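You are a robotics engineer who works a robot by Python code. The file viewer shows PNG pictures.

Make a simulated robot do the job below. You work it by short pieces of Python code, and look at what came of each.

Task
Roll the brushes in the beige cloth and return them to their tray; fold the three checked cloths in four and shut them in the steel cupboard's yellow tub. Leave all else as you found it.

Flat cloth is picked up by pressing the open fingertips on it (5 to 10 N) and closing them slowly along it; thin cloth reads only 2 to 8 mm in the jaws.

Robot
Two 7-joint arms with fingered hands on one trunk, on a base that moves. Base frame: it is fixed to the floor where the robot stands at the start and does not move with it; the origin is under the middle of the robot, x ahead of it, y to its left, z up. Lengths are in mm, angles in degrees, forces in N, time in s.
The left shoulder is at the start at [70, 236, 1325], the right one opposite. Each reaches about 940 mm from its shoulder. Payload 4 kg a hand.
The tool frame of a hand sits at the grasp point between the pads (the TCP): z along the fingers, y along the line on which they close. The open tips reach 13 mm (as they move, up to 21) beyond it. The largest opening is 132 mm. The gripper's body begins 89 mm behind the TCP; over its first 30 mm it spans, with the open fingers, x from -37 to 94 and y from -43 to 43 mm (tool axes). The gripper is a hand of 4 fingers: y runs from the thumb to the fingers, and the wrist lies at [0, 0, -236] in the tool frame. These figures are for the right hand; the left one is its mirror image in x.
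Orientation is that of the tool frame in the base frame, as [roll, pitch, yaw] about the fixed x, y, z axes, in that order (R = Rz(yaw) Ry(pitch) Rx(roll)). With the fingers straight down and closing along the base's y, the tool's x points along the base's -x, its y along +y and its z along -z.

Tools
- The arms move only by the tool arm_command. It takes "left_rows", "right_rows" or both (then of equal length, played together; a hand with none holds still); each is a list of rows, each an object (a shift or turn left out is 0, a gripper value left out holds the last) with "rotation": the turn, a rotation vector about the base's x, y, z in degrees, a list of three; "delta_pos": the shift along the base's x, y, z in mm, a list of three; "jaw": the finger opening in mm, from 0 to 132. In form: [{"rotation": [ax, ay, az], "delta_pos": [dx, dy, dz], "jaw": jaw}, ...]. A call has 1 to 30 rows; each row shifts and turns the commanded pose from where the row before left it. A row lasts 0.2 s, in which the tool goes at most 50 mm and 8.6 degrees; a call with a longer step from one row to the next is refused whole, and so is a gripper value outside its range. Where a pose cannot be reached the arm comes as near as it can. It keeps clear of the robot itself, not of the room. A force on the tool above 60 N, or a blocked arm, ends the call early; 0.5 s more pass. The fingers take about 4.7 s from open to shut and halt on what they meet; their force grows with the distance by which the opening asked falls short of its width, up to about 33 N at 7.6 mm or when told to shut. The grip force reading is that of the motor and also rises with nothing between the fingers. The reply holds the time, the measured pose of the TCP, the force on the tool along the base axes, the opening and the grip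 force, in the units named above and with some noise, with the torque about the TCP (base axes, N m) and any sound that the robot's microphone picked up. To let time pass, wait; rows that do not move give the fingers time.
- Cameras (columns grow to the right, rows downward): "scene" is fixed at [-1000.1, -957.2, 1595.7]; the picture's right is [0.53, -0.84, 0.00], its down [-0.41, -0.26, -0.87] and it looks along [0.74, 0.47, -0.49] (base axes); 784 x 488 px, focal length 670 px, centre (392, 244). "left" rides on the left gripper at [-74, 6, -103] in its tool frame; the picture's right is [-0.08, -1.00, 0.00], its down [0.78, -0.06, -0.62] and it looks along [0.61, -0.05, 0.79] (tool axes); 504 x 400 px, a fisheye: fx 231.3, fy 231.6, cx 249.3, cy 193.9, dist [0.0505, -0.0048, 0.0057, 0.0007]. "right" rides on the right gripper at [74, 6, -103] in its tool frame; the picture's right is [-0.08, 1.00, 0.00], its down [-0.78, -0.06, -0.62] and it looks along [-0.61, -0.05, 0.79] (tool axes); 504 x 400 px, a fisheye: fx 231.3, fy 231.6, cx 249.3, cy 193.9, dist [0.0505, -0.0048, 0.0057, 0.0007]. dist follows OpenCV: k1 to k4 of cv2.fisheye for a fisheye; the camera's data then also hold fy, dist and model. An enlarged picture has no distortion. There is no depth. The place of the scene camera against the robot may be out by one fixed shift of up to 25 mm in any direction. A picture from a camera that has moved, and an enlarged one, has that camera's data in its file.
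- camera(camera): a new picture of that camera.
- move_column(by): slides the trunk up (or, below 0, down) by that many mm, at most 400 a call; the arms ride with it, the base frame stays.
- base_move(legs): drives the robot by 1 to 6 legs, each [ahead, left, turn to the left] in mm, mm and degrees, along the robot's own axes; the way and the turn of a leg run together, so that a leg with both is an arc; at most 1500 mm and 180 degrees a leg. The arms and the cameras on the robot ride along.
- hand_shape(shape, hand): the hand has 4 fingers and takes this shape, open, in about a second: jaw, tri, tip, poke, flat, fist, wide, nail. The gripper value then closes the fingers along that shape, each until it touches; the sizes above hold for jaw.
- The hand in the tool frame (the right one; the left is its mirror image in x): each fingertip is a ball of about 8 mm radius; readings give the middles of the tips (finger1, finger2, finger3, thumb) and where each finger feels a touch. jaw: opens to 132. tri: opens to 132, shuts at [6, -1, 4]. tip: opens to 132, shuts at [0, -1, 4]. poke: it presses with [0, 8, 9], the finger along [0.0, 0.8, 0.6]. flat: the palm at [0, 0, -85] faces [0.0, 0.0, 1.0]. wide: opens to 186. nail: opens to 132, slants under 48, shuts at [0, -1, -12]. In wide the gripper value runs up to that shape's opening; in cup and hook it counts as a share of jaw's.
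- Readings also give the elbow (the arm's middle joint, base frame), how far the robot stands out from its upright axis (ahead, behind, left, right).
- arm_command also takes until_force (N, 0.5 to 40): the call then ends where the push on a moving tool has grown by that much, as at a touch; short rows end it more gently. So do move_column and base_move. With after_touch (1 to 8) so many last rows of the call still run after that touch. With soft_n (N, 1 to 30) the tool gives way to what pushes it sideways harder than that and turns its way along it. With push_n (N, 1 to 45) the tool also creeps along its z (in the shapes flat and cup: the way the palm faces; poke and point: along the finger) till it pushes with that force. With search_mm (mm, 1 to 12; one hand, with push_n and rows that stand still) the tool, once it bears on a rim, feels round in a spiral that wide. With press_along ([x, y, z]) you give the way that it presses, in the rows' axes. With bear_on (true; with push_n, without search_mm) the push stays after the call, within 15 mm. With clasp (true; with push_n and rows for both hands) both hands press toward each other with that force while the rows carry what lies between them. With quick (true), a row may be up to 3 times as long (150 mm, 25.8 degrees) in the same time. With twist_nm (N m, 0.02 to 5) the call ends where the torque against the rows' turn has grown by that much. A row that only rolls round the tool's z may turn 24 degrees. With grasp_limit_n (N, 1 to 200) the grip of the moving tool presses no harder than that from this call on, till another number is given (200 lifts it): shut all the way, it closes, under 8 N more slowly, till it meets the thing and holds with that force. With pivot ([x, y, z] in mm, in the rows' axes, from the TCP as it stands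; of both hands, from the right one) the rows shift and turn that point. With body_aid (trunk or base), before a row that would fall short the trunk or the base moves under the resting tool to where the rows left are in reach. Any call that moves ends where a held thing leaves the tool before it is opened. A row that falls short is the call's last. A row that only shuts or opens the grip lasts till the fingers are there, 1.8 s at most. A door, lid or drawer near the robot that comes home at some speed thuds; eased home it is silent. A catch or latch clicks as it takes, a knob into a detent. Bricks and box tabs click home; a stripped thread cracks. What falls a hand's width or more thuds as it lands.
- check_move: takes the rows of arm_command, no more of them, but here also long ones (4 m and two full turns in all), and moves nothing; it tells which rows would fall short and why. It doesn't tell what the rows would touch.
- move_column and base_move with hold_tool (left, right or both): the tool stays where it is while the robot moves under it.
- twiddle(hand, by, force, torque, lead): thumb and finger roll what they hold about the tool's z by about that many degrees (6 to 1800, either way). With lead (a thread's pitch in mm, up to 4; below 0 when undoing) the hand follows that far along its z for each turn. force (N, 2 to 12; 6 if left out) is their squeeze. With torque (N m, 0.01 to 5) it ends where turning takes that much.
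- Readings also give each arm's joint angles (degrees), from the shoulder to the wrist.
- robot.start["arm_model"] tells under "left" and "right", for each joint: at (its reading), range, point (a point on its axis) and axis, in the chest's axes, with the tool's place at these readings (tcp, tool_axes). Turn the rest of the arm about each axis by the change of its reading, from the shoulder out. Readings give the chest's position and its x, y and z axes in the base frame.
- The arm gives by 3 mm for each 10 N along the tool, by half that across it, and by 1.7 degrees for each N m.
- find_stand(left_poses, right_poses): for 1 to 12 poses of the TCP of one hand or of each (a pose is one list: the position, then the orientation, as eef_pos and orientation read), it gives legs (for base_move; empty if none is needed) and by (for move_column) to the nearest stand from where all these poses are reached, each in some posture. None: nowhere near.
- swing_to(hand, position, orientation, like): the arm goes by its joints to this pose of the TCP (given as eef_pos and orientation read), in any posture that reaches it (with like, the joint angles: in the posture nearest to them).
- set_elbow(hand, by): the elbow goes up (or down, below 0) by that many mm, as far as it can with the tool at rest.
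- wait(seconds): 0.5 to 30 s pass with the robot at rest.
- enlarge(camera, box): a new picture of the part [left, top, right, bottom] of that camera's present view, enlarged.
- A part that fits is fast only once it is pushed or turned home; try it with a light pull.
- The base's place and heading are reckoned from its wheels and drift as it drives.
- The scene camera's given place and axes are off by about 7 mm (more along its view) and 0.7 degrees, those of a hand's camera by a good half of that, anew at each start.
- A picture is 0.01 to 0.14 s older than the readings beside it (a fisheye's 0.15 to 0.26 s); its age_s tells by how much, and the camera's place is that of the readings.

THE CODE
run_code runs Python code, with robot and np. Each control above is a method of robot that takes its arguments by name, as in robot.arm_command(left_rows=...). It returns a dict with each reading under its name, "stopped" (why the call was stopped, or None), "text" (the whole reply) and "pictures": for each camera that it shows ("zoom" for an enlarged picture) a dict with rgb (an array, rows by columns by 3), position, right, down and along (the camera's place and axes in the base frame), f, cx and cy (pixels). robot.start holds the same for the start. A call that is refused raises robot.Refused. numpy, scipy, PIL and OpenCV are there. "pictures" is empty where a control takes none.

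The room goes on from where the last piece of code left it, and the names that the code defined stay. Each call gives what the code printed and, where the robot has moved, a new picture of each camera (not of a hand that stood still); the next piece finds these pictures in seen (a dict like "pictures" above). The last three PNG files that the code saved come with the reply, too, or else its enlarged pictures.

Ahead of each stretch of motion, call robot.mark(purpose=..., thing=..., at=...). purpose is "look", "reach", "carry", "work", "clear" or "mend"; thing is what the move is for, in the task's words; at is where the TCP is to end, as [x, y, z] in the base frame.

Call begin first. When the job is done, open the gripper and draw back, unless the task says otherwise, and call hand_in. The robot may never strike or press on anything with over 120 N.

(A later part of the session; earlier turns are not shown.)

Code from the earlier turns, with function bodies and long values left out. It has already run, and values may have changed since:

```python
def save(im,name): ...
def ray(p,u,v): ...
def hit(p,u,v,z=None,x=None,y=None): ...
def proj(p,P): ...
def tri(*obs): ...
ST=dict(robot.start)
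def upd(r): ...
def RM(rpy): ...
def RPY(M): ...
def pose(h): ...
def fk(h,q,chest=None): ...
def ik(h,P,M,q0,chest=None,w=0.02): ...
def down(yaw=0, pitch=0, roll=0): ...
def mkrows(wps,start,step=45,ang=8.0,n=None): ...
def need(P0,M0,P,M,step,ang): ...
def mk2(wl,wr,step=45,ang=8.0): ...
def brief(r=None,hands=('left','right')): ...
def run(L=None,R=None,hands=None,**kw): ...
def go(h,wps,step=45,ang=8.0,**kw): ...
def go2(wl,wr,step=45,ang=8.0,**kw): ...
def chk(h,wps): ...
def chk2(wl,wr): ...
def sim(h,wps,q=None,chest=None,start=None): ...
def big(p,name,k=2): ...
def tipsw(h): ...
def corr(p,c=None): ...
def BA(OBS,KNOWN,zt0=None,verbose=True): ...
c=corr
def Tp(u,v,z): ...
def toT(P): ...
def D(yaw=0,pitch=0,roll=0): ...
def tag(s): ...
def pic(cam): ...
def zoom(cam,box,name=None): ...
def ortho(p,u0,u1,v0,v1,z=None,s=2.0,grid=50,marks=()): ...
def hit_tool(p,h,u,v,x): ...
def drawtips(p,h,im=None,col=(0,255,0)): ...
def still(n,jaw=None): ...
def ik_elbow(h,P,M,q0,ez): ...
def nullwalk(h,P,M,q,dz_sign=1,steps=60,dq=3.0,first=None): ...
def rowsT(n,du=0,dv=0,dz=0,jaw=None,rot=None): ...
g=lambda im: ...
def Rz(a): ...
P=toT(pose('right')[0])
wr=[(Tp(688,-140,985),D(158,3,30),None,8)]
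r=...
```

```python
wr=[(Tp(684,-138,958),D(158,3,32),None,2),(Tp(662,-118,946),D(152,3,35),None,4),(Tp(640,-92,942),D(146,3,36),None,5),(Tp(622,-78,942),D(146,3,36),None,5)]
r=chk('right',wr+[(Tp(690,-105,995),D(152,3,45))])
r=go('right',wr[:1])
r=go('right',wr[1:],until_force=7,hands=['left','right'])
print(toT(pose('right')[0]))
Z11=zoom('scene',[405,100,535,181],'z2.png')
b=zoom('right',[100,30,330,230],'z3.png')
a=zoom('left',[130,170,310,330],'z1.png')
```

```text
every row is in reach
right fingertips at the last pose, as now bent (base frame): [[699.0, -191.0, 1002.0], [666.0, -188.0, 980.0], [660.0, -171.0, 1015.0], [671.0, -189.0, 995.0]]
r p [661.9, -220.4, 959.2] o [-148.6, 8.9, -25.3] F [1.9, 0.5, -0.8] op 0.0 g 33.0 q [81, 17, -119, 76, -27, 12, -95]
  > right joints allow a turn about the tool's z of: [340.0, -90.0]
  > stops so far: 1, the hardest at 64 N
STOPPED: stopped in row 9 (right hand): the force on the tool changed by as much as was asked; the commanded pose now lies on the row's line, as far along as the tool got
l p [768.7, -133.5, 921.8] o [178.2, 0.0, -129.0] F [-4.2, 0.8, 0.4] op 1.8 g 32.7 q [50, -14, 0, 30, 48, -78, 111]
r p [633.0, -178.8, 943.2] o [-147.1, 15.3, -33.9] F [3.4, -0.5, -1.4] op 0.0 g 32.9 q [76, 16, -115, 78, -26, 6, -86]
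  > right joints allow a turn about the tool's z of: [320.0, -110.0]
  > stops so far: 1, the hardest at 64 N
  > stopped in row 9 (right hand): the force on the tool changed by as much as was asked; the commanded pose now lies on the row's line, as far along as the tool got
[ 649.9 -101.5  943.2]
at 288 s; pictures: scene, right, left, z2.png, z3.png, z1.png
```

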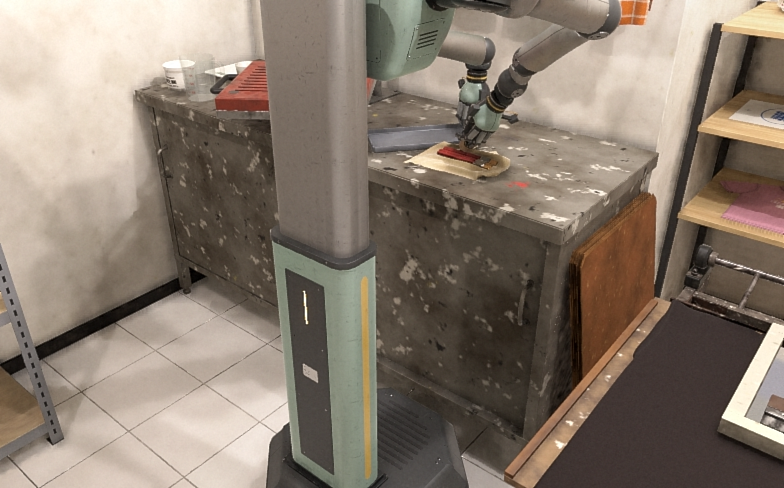

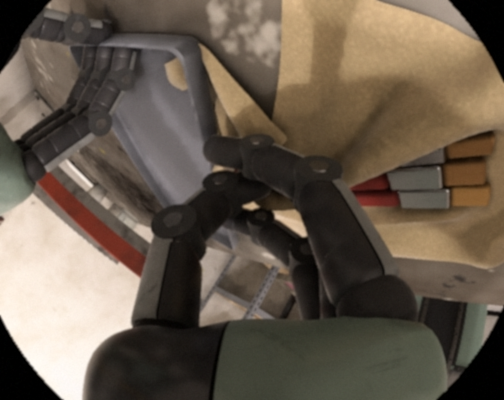

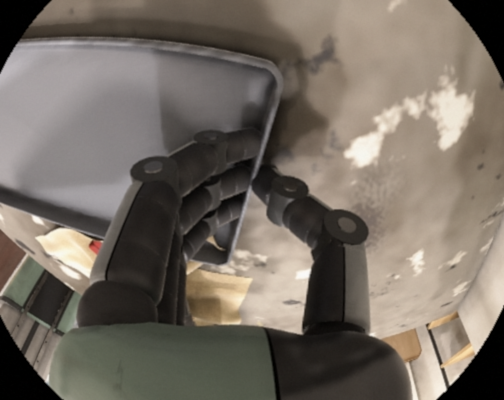

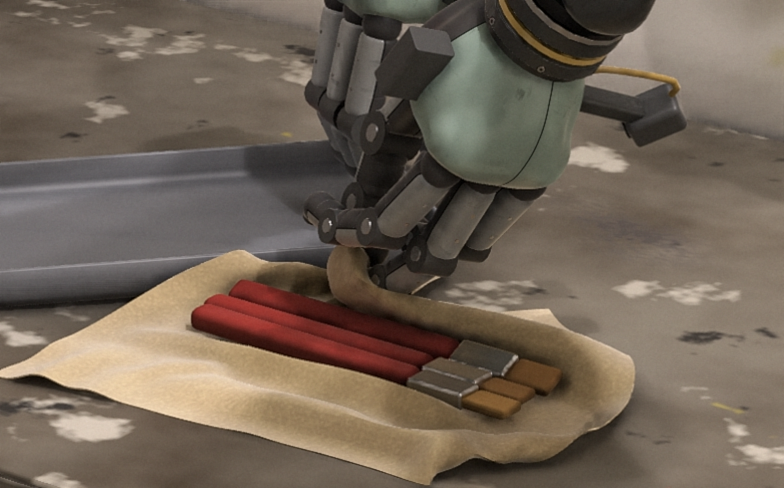

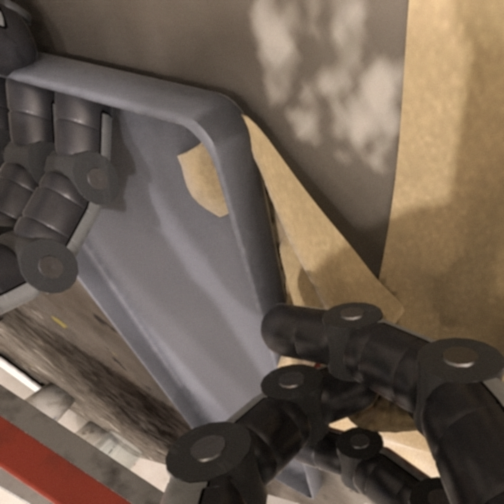

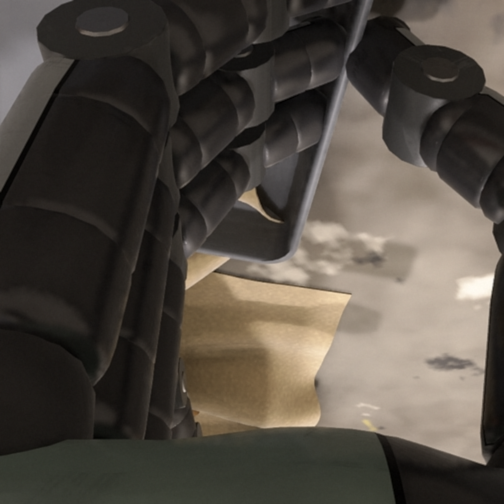

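```python
import time, datetime
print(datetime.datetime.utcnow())
ps=pic('scene'); pl=pic('left'); pr=pic('right')
save(ps['rgb'],'s.png'); save(big(g(pl['rgb'])),'l.png'); save(big(g(pr['rgb'])),'r.png')
import inspect
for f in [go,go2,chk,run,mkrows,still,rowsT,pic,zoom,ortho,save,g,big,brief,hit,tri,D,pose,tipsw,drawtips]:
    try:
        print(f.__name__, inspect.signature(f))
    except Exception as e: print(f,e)
```

```text
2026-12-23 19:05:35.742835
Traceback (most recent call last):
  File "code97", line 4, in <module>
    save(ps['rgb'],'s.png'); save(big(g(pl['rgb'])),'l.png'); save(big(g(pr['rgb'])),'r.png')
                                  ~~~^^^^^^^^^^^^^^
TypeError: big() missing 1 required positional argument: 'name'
at 288 s; pictures: s.png
```

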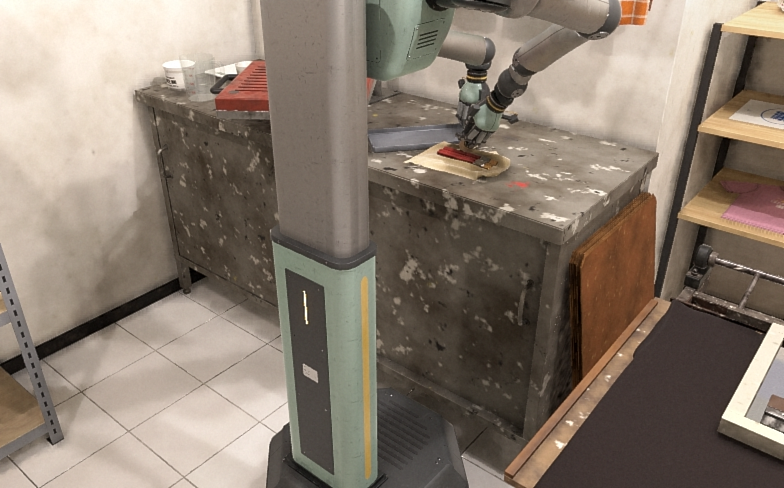

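```python
big(pl,'l.png'); big(pr,'r.png')
z=zoom('scene',[350,90,550,200],'z.png')
brief()
print(toT(pose('left')[0]),toT(pose('right')[0]))
```

```text
l p [768.7, -133.5, 921.8] o [178.2, 0.0, -129.0] F [-4.2, 0.8, 0.4] op 1.8 g 32.7 q [50, -14, 0, 30, 48, -78, 111]
r p [633.0, -178.8, 943.2] o [-147.1, 15.3, -33.9] F [3.4, -0.5, -1.4] op 0.0 g 32.9 q [76, 16, -115, 78, -26, 6, -86]
[779.2 -40.2 921.8] [ 649.9 -101.5  943.2]
at 288 s; pictures: l.png, r.png, z.png
```

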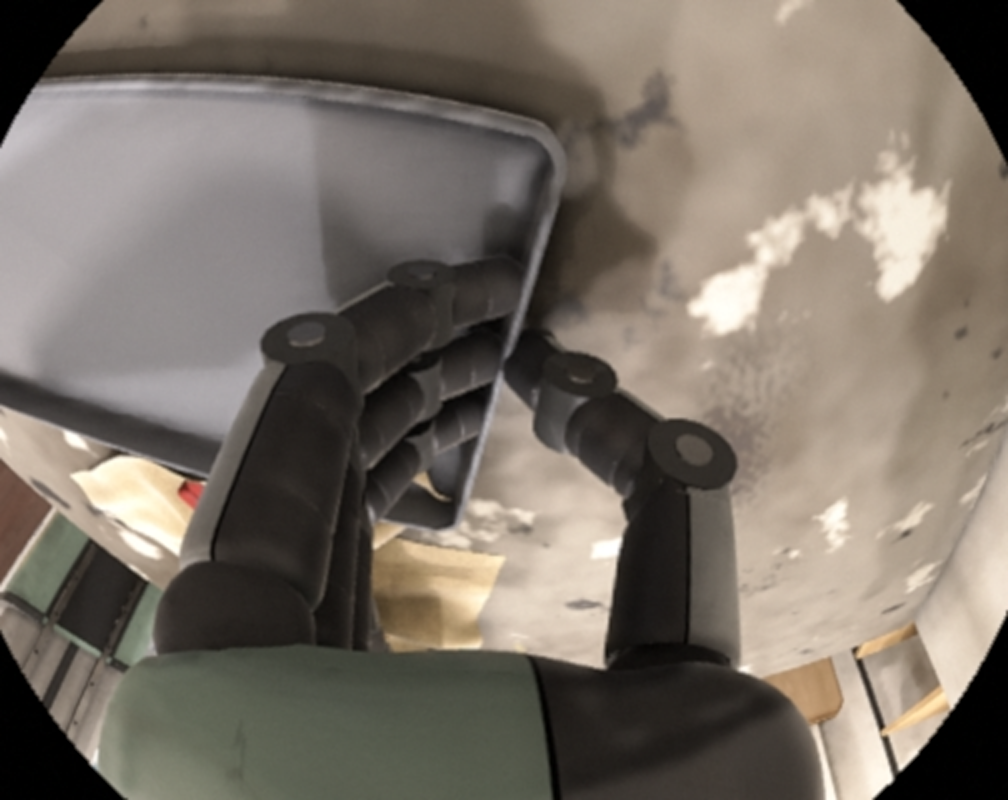

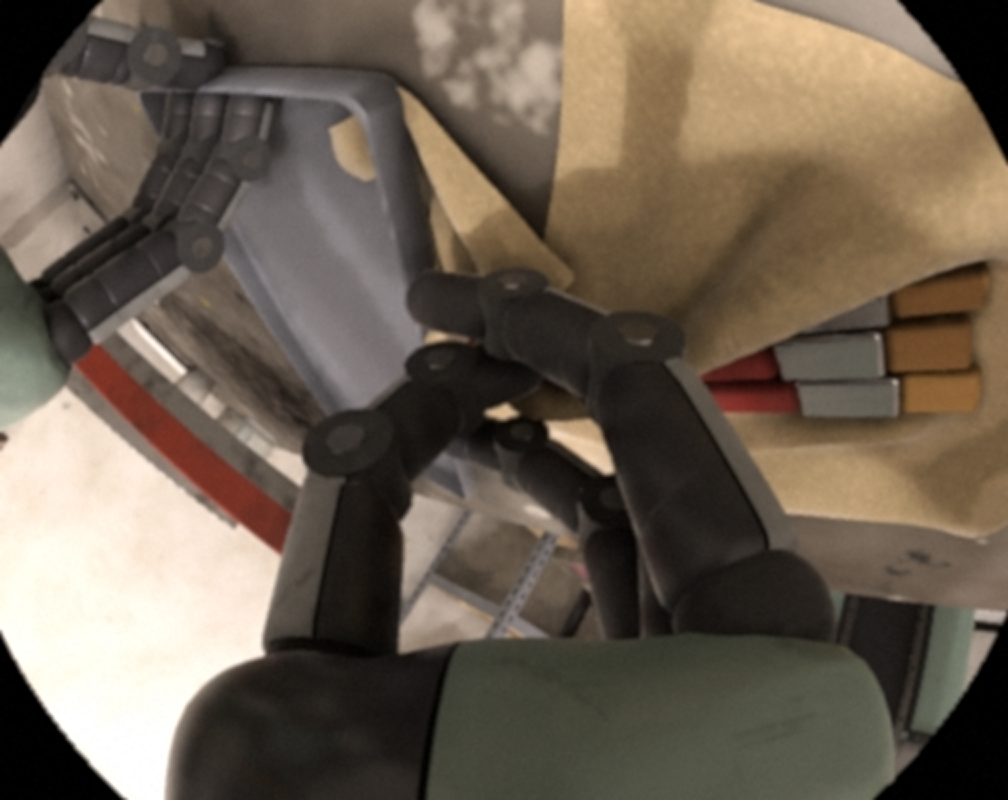

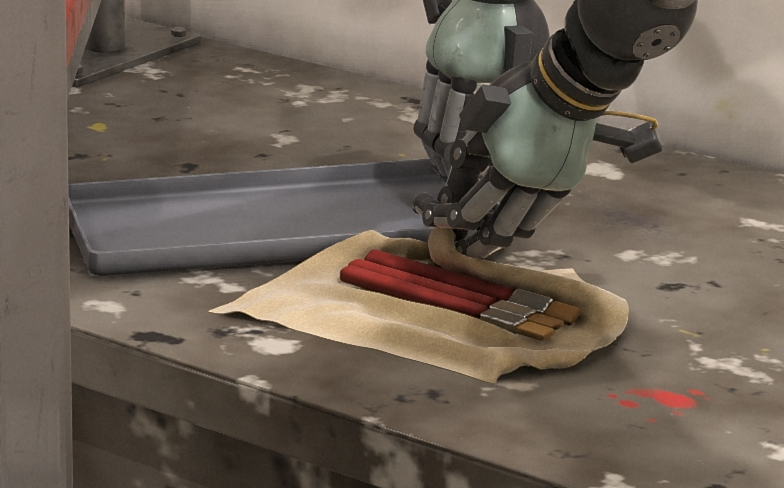

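```python
w=[(Tp(675,-104,965),D(151,3,41),None,3),(Tp(692,-103,998),D(152,3,45),None,6)]
r=chk('right',w)
if 'every row' in r['text']:
    robot.mark(purpose='mend',thing='beige cloth caught in the tray',at=Tp(692,-103,998).tolist())
    r=go('right',w,until_force=7)
    brief(r,['left'])
    print(toT(pose('right')[0]))
pl=pic('left'); pr=pic('right')
big(pl,'l.png'); big(pr,'r.png')
z=zoom('scene',[350,90,550,200],'z.png')
```

```text
every row is in reach
right fingertips at the last pose, as now bent (base frame): [[700.0, -188.0, 1004.0], [666.0, -187.0, 982.0], [661.0, -168.0, 1017.0], [672.0, -187.0, 998.0]]
STOPPED: stopped in row 9 (right hand): the force on the tool changed by as much as was asked; the commanded pose now lies on the row's line, as far along as the tool got
r p [671.0, -186.5, 993.4] o [-138.2, 17.1, -27.5] F [1.8, -0.8, -2.8] op 0.0 g 32.8 q [77, 20, -113, 75, -22, 17, -92]
  > right joints allow a turn about the tool's z of: [230.0, -80.0]
  > stops so far: 1, the hardest at 64 N
  > stopped in row 9 (right hand): the force on the tool changed by as much as was asked; the commanded pose now lies on the row's line, as far along as the tool got
STOPPED: stopped in row 9 (right hand): the force on the tool changed by as much as was asked; the commanded pose now lies on the row's line, as far along as the tool got
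l p [769.3, -135.0, 924.8] o [178.2, -0.5, -129.1] F [-2.3, 1.0, 2.6] op 2.0 g 32.9 q [50, -14, 0, 29, 48, -78, 111]
  > right joints allow a turn about the tool's z of: [230.0, -80.0]
  > stops so far: 1, the hardest at 64 N
  > stopped in row 9 (right hand): the force on the tool changed by as much as was asked; the commanded pose now lies on the row's line, as far along as the tool got
[ 688.5 -104.5  993.4]
at 293 s; pictures: scene, right, left, l.png, r.png, z.png
```

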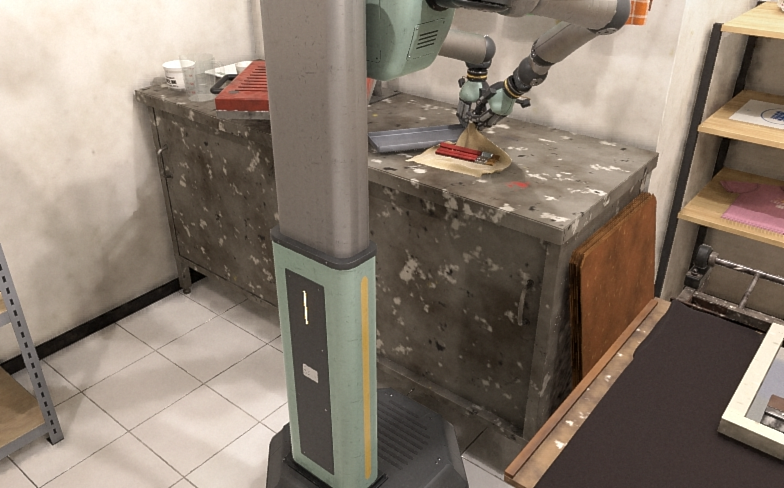

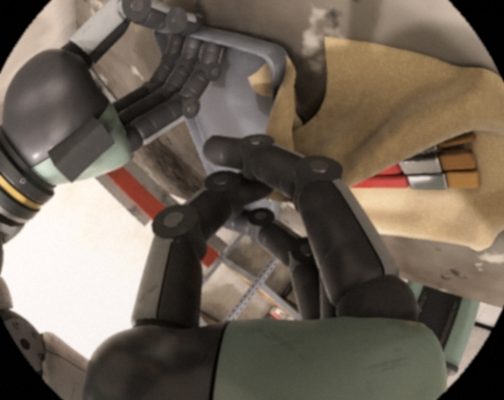

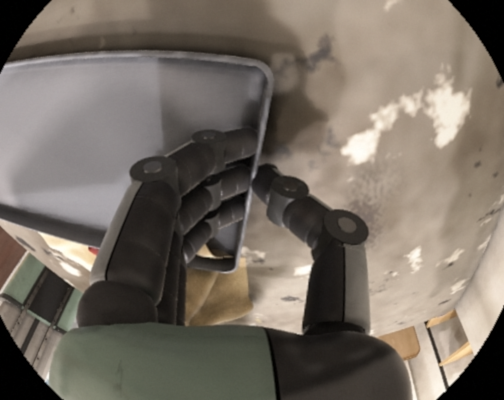

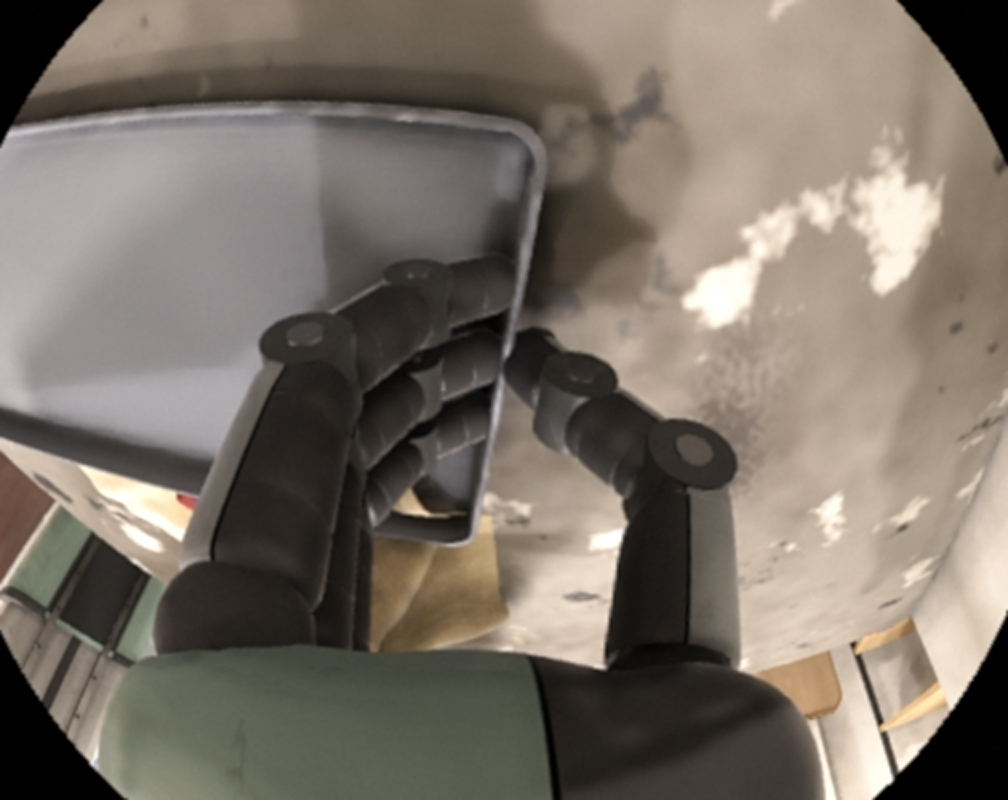

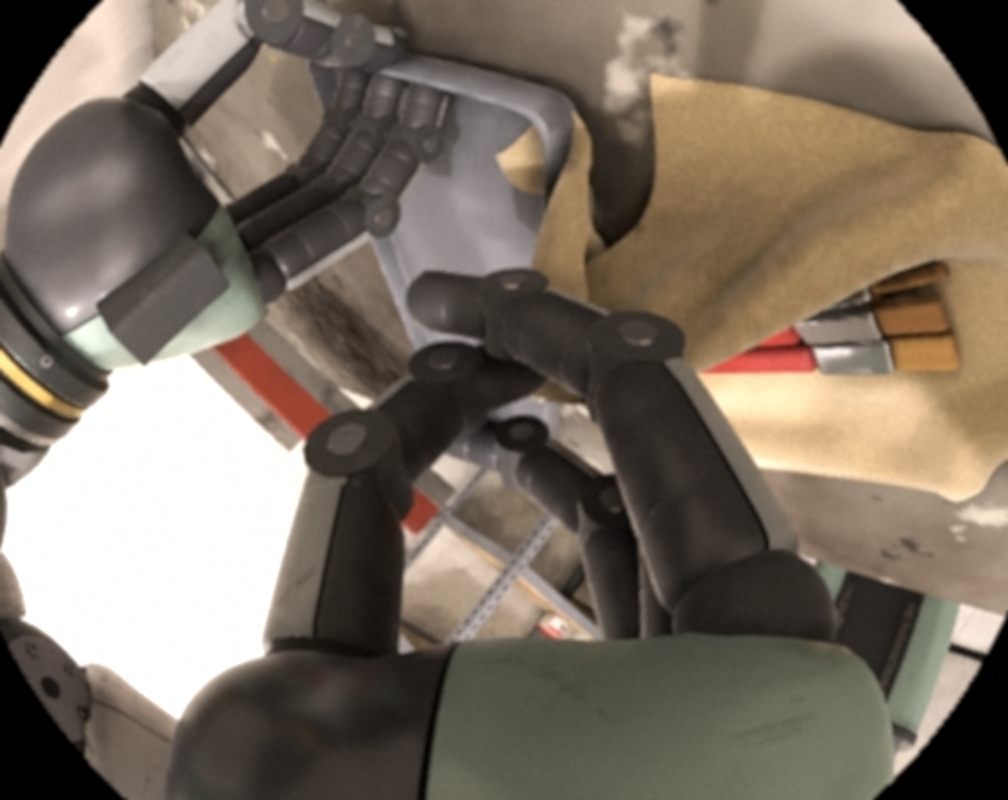

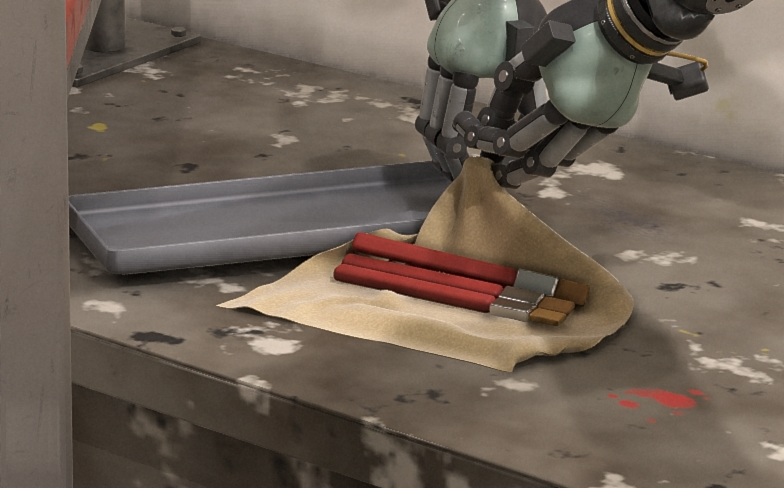

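```python
z1=zoom('right',[215,25,325,135],'z1.png')
z2=zoom('left',[170,215,270,315],'z2.png')
print(z1['rgb'].shape)
```

```text
(504, 504, 3)
at 298 s; pictures: z1.png, z2.png
```

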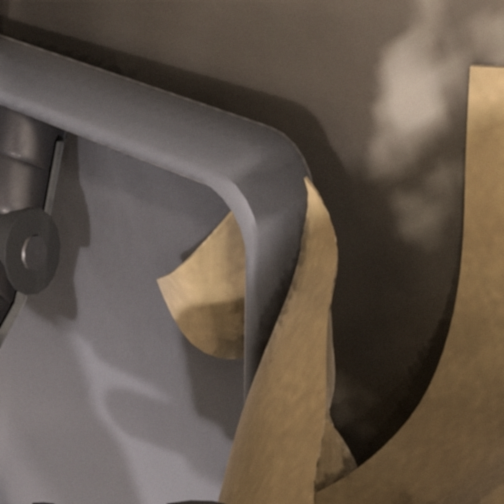

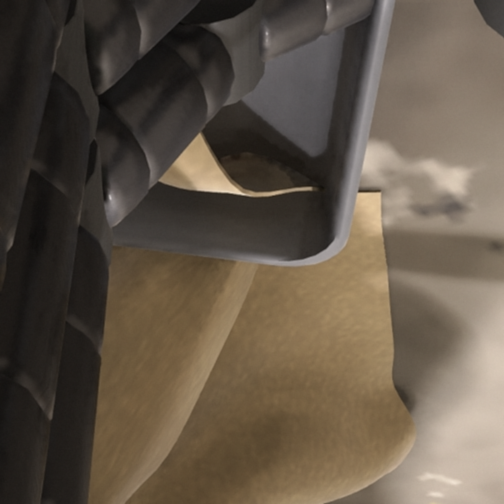

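```python
def T_(P): return np.round(toT(np.array(P)),1)
print('tip',tri((c(z1),160,280),(c(z2),200,130)))
print('rim corner',tri((c(z1),240,205),(c(z2),328,255)))
print('exit/edge',tri((c(z1),305,180),(c(z2),325,187)))
for nm,(u,v) in dict(exit=(305,180),botc=(290,130),bot_end=(5,42)).items():
    print(nm,[T_(hit(c(z1),u,v,z=zz)) for zz in (903,908,913)])
for nm,(u,v) in dict(tip=(160,280),rimc=(240,205),rim_end=(5,105),rim_near=(247,400),e1=(235,210),e2=(240,360)).items():
    print(nm,[T_(hit(c(z1),u,v,z=zz)) for zz in (910,917,924,930)])
for nm,(u,v) in dict(tip=(200,130),bend=(250,192),wall=(325,187),rimc=(328,255),rim_near=(120,248),rim_end=(385,10)).items():
    print('L',nm,[T_(hit(c(z2),u,v,z=zz)) for zz in (910,917,924,930)])
print([T_(p) for p in tipsw('left')]); print([T_(p) for p in tipsw('right')])
z1b=zoom('right',[235,50,305,120],'z1.png')
z2b=zoom('left',[185,230,250,290],'z2.png')
```

```text
tip (array([ 714.2, -160.5,  928.5]), [2.2, 2.2])
rim corner (array([ 716. , -192.2,  933.8]), [2.4, 2.4])
exit/edge (array([ 712.8, -192.7,  918.8]), [2.8, 2.8])
exit [array([725.9, -91.1, 903. ]), array([726.6, -95.2, 908. ]), array([727.4, -99.3, 913. ])]
botc [array([734.3, -92.3, 903. ]), array([734.7, -96.3, 908. ]), array([ 735.2, -100.4,  913. ])]
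bot_end [array([776.5, -34.2, 903. ]), array([775.5, -40.3, 908. ]), array([774.4, -46.5, 913. ])]
tip [array([722.9, -49.9, 910. ]), array([724.1, -58.1, 917. ]), array([725.4, -66.3, 924. ]), array([726.5, -73.5, 930. ])]
rimc [array([728.5, -80.7, 910. ]), array([729.4, -87.3, 917. ]), array([730.4, -93.9, 924. ]), array([731.2, -99.6, 930. ])]
rim_end [array([767.8, -32.5, 910. ]), array([766.6, -41.7, 917. ]), array([765.4, -50.8, 924. ]), array([764.5, -58.7, 930. ])]
rim_near [array([690.7, -57. , 910. ]), array([693.5, -64.9, 917. ]), array([696.5, -72.8, 924. ]), array([699. , -79.5, 930. ])]
e1 [array([728.1, -79. , 910. ]), array([729.1, -85.7, 917. ]), array([730.1, -92.5, 924. ]), array([730.9, -98.2, 930. ])]
e2 [array([700.2, -61.1, 910. ]), array([702.7, -68.8, 917. ]), array([705.1, -76.4, 924. ]), array([707.2, -83. , 930. ])]
L tip [array([714.8, -90.9, 910. ]), array([720.9, -84.2, 917. ]), array([727.1, -77.5, 924. ]), array([732.4, -71.7, 930. ])]
L bend [array([ 713. , -110.8,  910. ]), array([ 719.3, -102.9,  917. ]), array([725.5, -95.1, 924. ]), array([730.9, -88.3, 930. ])]
L wall [array([ 727.2, -115.7,  910. ]), array([ 732.6, -107.5,  917. ]), array([738.1, -99.2, 924. ]), array([742.7, -92.2, 930. ])]
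L rimc [array([ 716. , -136.2,  910. ]), array([ 722.2, -126.8,  917. ]), array([ 728.3, -117.4,  924. ]), array([ 733.5, -109.4,  930. ])]
L rim_near [array([ 677.4, -116. ,  910. ]), array([ 685.8, -107.8,  917. ]), array([694.2, -99.5, 924. ]), array([701.4, -92.5, 930. ])]
L rim_end [array([760. , -78.3, 910. ]), array([763.5, -72.3, 917. ]), array([767. , -66.2, 924. ]), array([770. , -61.1, 930. ])]
[array([791.9, -22. , 920.5]), array([777.6, -40.1, 922. ]), array([764.1, -59.4, 921.9]), array([790.5, -47.8, 921.2])]
[array([ 716.7, -104.6,  999.2]), array([ 681.9, -107.2,  975.7]), array([ 675.4,  -89.4, 1012.6]), array([ 687.5, -107.6,  993. ])]
at 302 s; pictures: z1.png, z2.png
```

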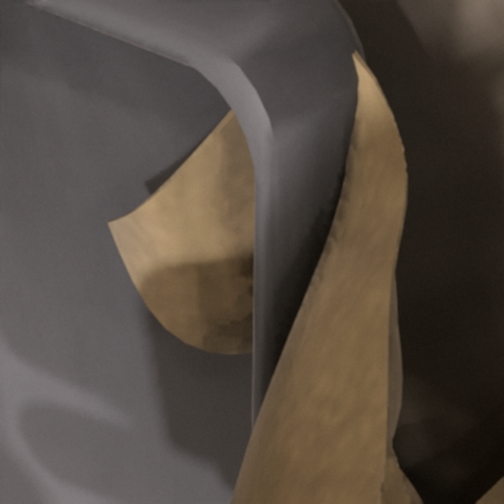

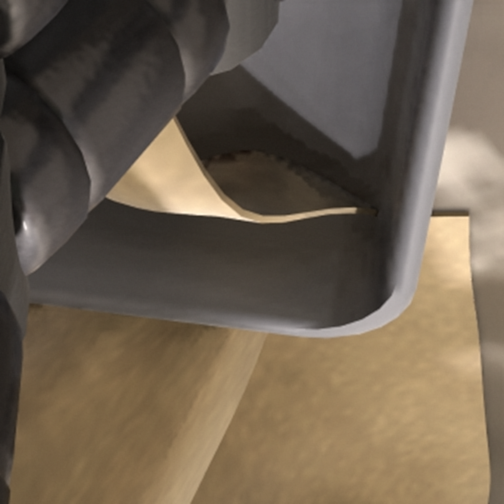

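```python
w=[(Tp(690,-140,965),D(156,3,36),None,3),(Tp(703,-172,924),D(163,3,22),None,4)]
r=chk('right',w)
if 'every row' in r['text']:
    robot.mark(purpose='mend',thing='beige cloth caught in the tray',at=Tp(703,-172,924).tolist())
    r=go('right',w)
    brief(None,['left'])
    print(toT(pose('right')[0]))
pl=pic('left'); pr=pic('right')
big(pr,'r.png')
z=zoom('scene',[380,110,530,200],'z.png')
save(ortho(z,420,800,-360,120,z=906,s=2),'o.png')
```

```text
every row is in reach
right fingertips at the last pose, as now bent (base frame): [[704.0, -250.0, 932.0], [672.0, -264.0, 910.0], [662.0, -232.0, 935.0], [676.0, -258.0, 925.0]]
r p [677.6, -251.9, 927.0] o [-158.0, 3.4, -22.5] F [1.1, 4.1, 3.3] op 52.0 g 33.1 q [82, 10, -124, 67, -33, 13, -99]
  > right joints allow a turn about the tool's z of: [360.0, -90.0]
  > stops so far: 1, the hardest at 64 N
l p [769.1, -135.2, 924.2] o [178.3, -0.1, -128.6] F [-2.1, -2.8, -0.3] op 1.5 g 32.8 q [50, -14, 0, 29, 48, -78, 111]
[ 703.  -168.7  927. ]
at 308 s; pictures: scene, right, r.png, z.png, o.png
```

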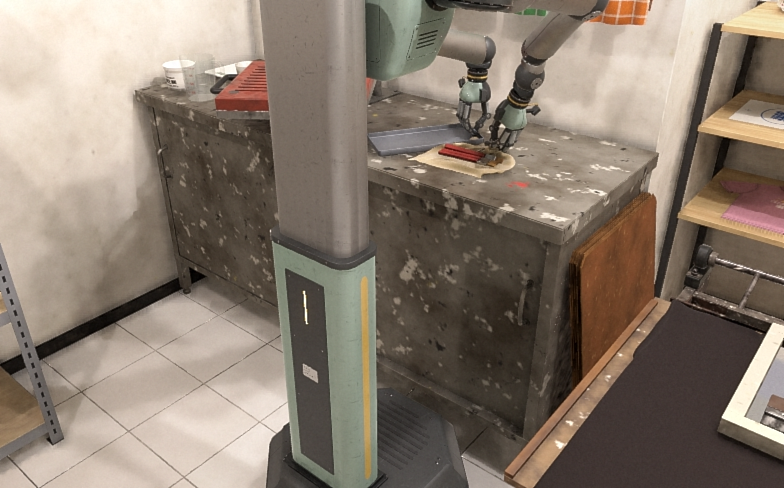

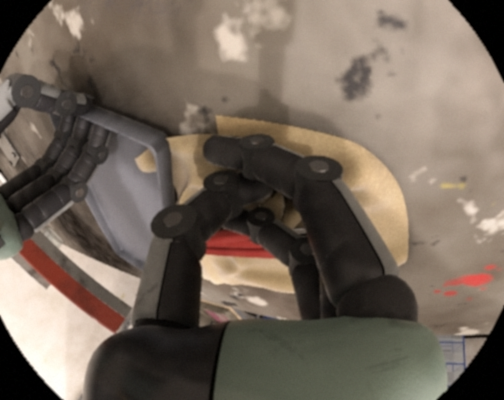

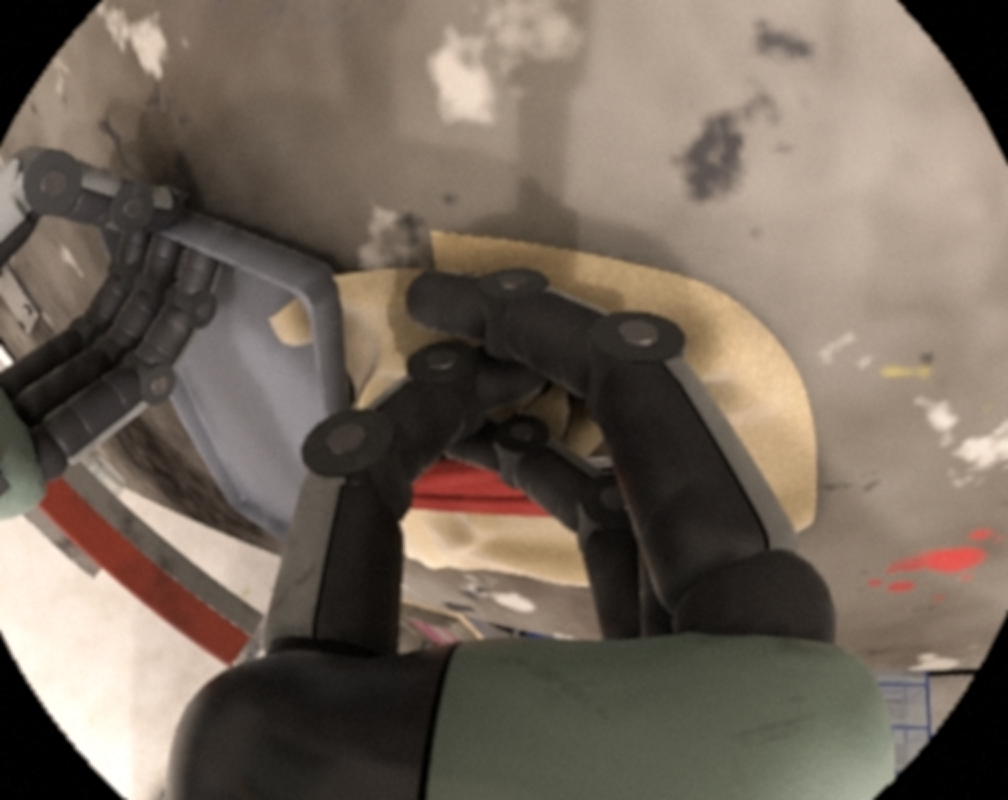

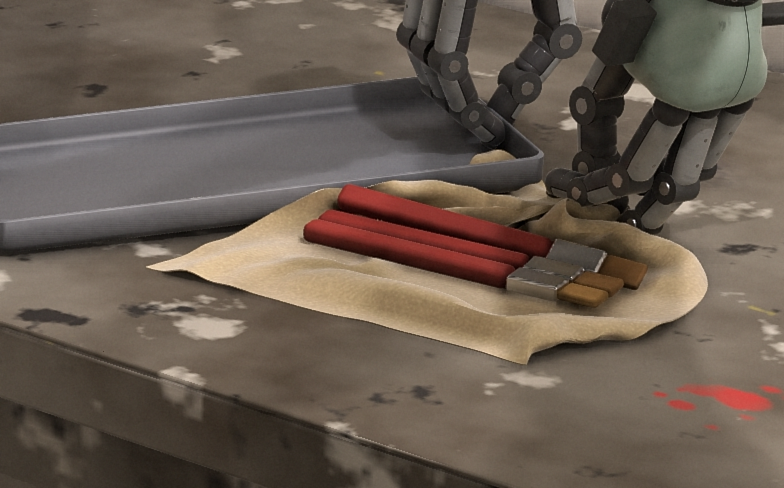

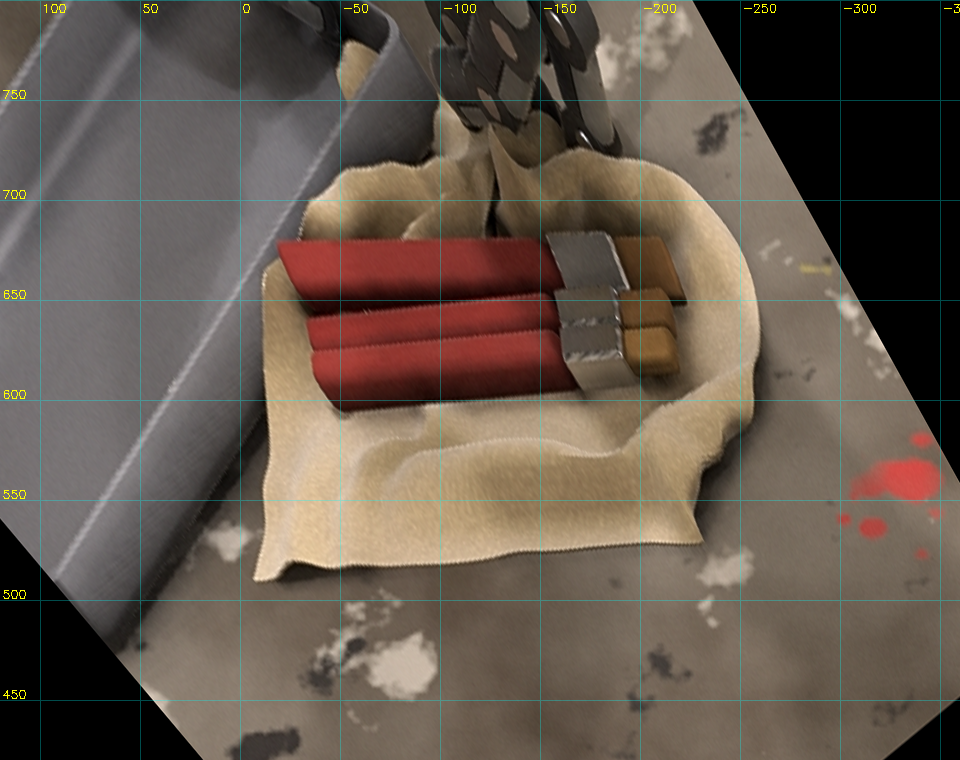

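```python
PL,ML=pose('left')
def swing(a,C=(731,-100),dz=0,dp=0):
    Cw=Tp(C[0],C[1],PL[2]); R=Rz(a)
    return Cw+R@(PL-Cw)+np.array([0,0,dz]), R@ML
print(Rz(10))
for a in (-15,-25,-35,-45):
    P,M=swing(a); print(a,T_(P)); chk('left',[(P,M,None)])
print({k:v for k,v in ST.items() if 'elbow' in k or 'chest' in k or 'trunk' in k or 'stands' in k})
print(T_(ST['left_elbow']),T_(ST['right_elbow']))
```

```text
[[ 0.98480775 -0.17364818  0.        ]
 [ 0.17364818  0.98480775  0.        ]
 [ 0.          0.          1.        ]]
-15 [793.2 -56.4 924.2]
every row is in reach
left fingertips at the last pose, as now bent (base frame): [[798.0, -137.0, 921.0], [778.0, -149.0, 922.0], [759.0, -161.0, 920.0], [787.0, -161.0, 922.0]]
-25 [799.8 -67.9 924.2]
every row is in reach
left fingertips at the last pose, as now bent (base frame): [[806.0, -152.0, 921.0], [784.0, -160.0, 922.0], [763.0, -170.0, 920.0], [791.0, -174.0, 922.0]]
-35 [804.3 -80.3 924.2]
every row is in reach
left fingertips at the last pose, as now bent (base frame): [[810.0, -169.0, 921.0], [788.0, -173.0, 922.0], [765.0, -179.0, 920.0], [792.0, -188.0, 922.0]]
-45 [806.6 -93.4 924.2]
every row is in reach
left fingertips at the last pose, as now bent (base frame): [[812.0, -186.0, 921.0], [789.0, -186.0, 922.0], [766.0, -188.0, 920.0], [791.0, -201.0, 922.0]]
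{'left_elbow': [449.0, -83.9, 1257.8], 'right_elbow': [457.1, -514.2, 1382.0], 'trunk travel left (down, up)': [-928.0, 12.0], 'stands out': [740.0, 290.0, 300.0, 360.0], 'chest position': [89.4, -194.2, 1448.3], 'chest axes': [[0.9925, -0.1218, -0.0043], [0.1218, 0.9926, -0.0004], [0.0043, -0.0001, 1.0]]}
[ 455.8  -29.4 1257.8] [ 515.6 -455.6 1382. ]
at 308 s; pictures: scene
```

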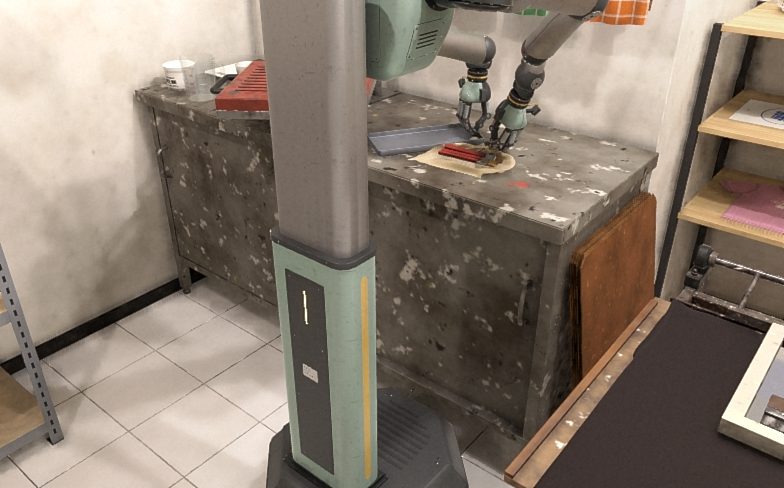

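```python
wl=[(*swing(-6),None,3),(*swing(-20),None,3),(*swing(-35),None,4)]
wr=[(Tp(703,-170,932),D(163,3,22),40,3),(Tp(690,-160,975),D(140,4,28),45,3),(Tp(665,-125,985),D(100,5,33),45,4)]
r=chk2(wl,wr)
q=sim('right',wr)
```

```text
every row is in reach
left fingertips at the last pose, as now bent (base frame): [[810.0, -169.0, 921.0], [788.0, -173.0, 922.0], [765.0, -178.0, 920.0], [792.0, -187.0, 922.0]]
right fingertips at the last pose, as now bent (base frame): [[663.0, -226.0, 976.0], [632.0, -201.0, 972.0], [658.0, -187.0, 1000.0], [642.0, -207.0, 984.0]]
right [ 677. -253.  932.] [  82.   11. -124.   67.  -33.   13.  -99.] 0.0 0.0 elbow [ 462. -515. 1384.]
right [ 666. -242.  975.] [  82.   19. -115.   77.  -35.    9.  -80.] 0.0 0.0 elbow [ 448. -559. 1388.]
right [ 645. -204.  985.] [  74.   22. -103.   82.  -39.    2.  -44.] 0.0 0.0 elbow [ 433. -573. 1351.]
at 308 s; pictures: scene
```

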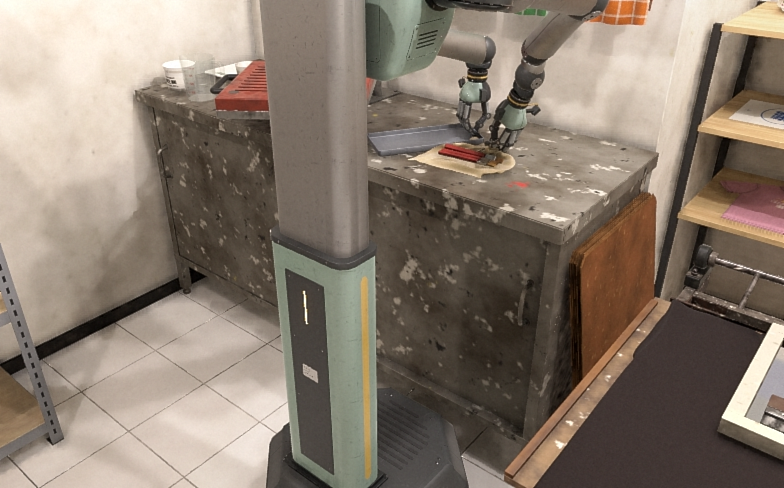

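```python
wl=[(*swing(-10),None,6),(*swing(-23),None,4),(*swing(-35),None,5)]
wr=[(Tp(703,-170,930),D(163,3,22),40,6),(Tp(690,-160,975),D(140,4,28),45,4),(Tp(665,-125,985),D(100,5,33),45,5)]
robot.mark(purpose='mend',thing='beige cloth caught in the tray',at=Tp(665,-125,985).tolist())
r=go2(wl,wr)
pl=pic('left'); pr=pic('right')
big(pr,'r.png')
z=zoom('scene',[380,110,530,200],'z.png')
save(ortho(pr,520,820,-280,120,z=910,s=2),'o.png')
```

```text
l p [791.4, -176.3, 922.8] o [178.3, -0.2, -163.7] F [-0.5, 0.3, -1.0] op 1.8 g 33.4 q [56, -12, -5, 18, 16, -76, 111]
r p [644.5, -206.5, 982.2] o [-168.0, 31.2, -82.3] F [-0.4, -0.1, 0.2] op 44.5 g 0.1 q [74, 22, -102, 83, -40, 1, -45]
  > left joints allow a turn about the tool's z of: [310.0, -60.0]
  > right joints allow a turn about the tool's z of: [260.0, -150.0]
  > stops so far: 1, the hardest at 64 N
at 313 s; pictures: scene, right, left, r.png, z.png, o.png
```

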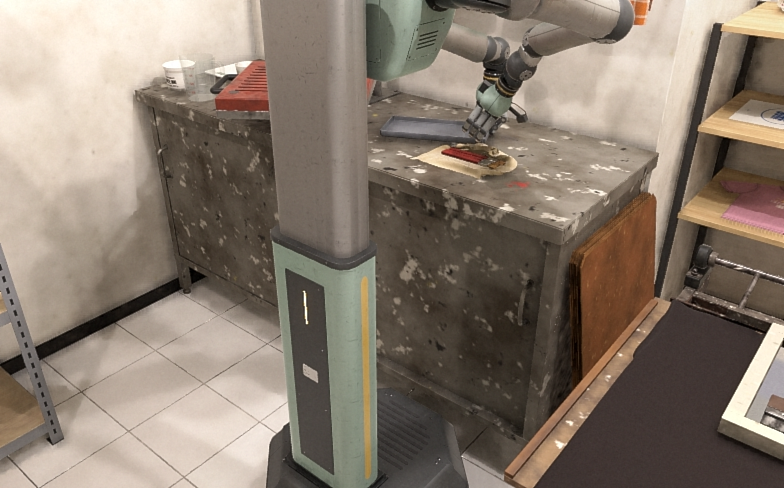

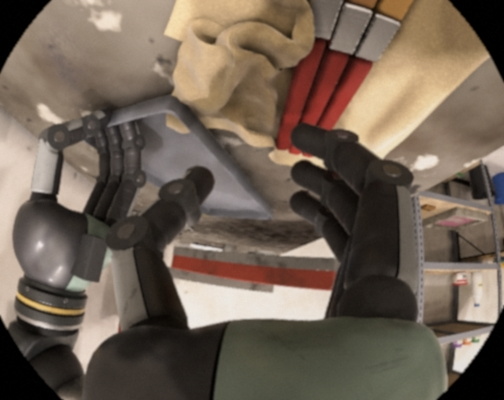

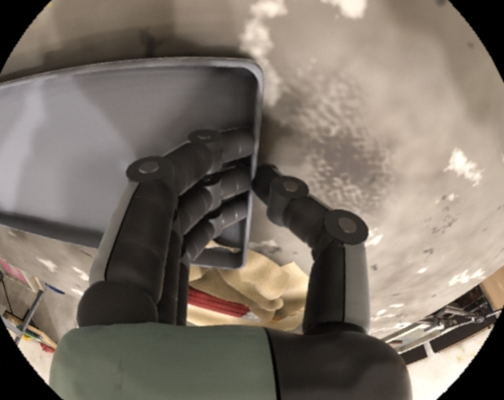

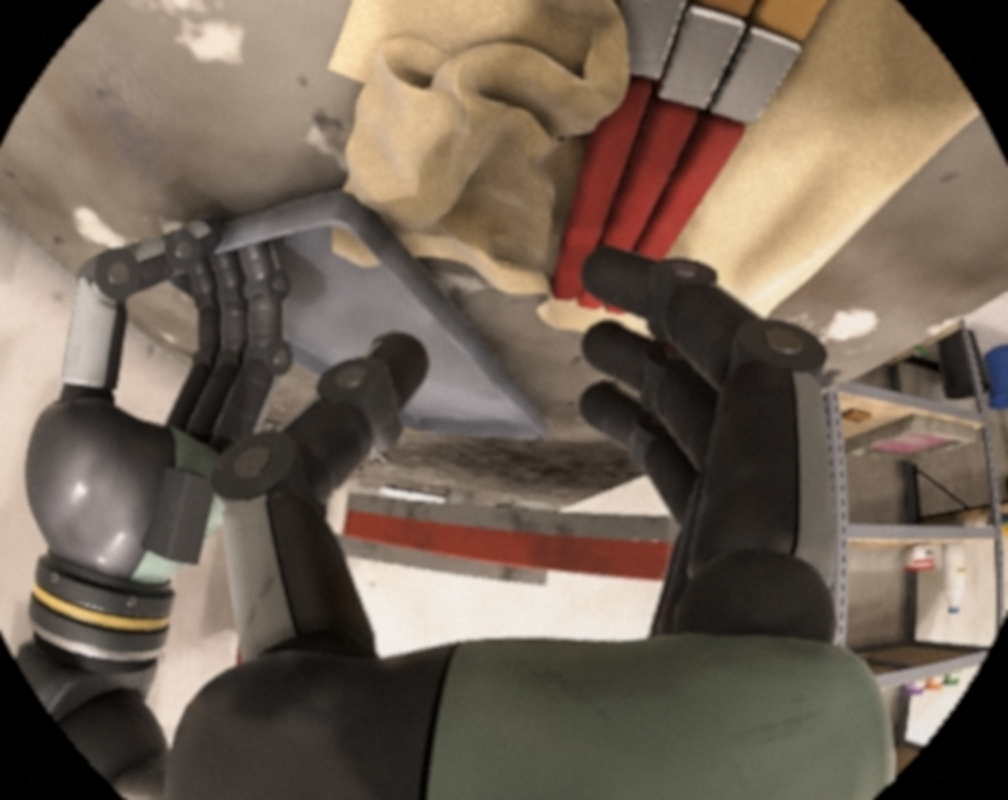

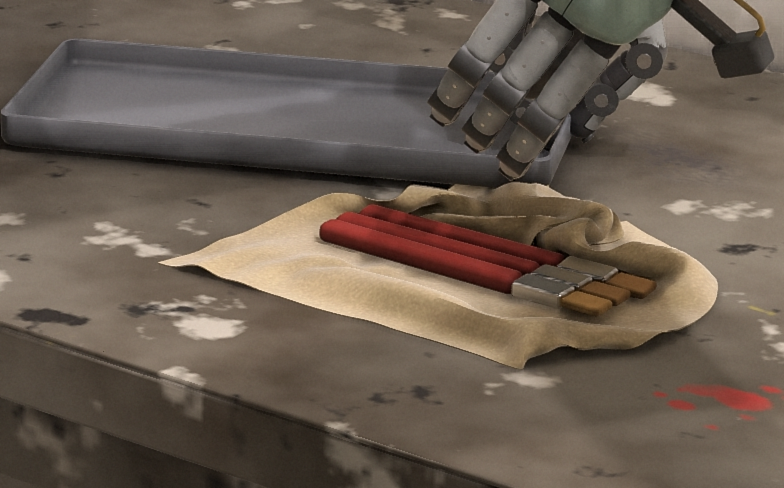

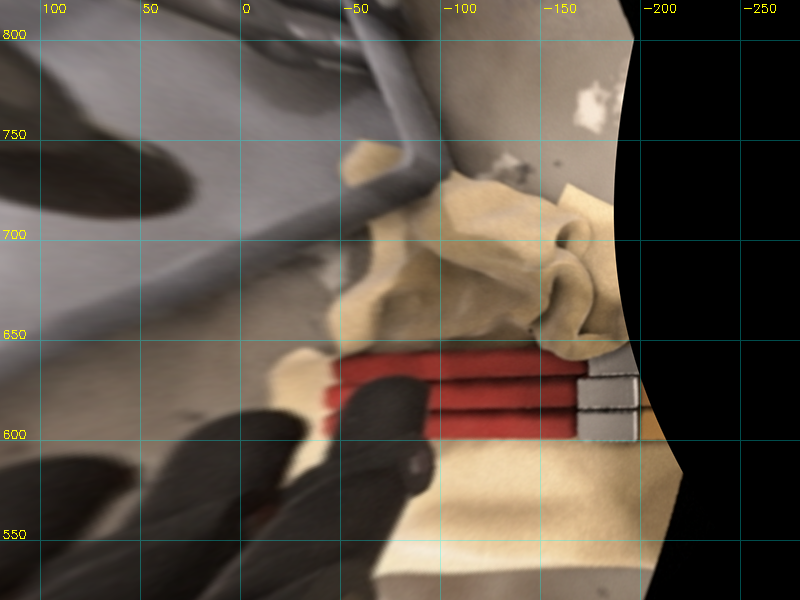

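```python
z1=zoom('right',[155,70,305,190],'z1.png')
z2=zoom('left',[170,225,300,330],'z2.png')
z3=zoom('scene',[435,125,505,170],'z3.png')
```

```text
at 313 s; pictures: z1.png, z2.png, z3.png
```

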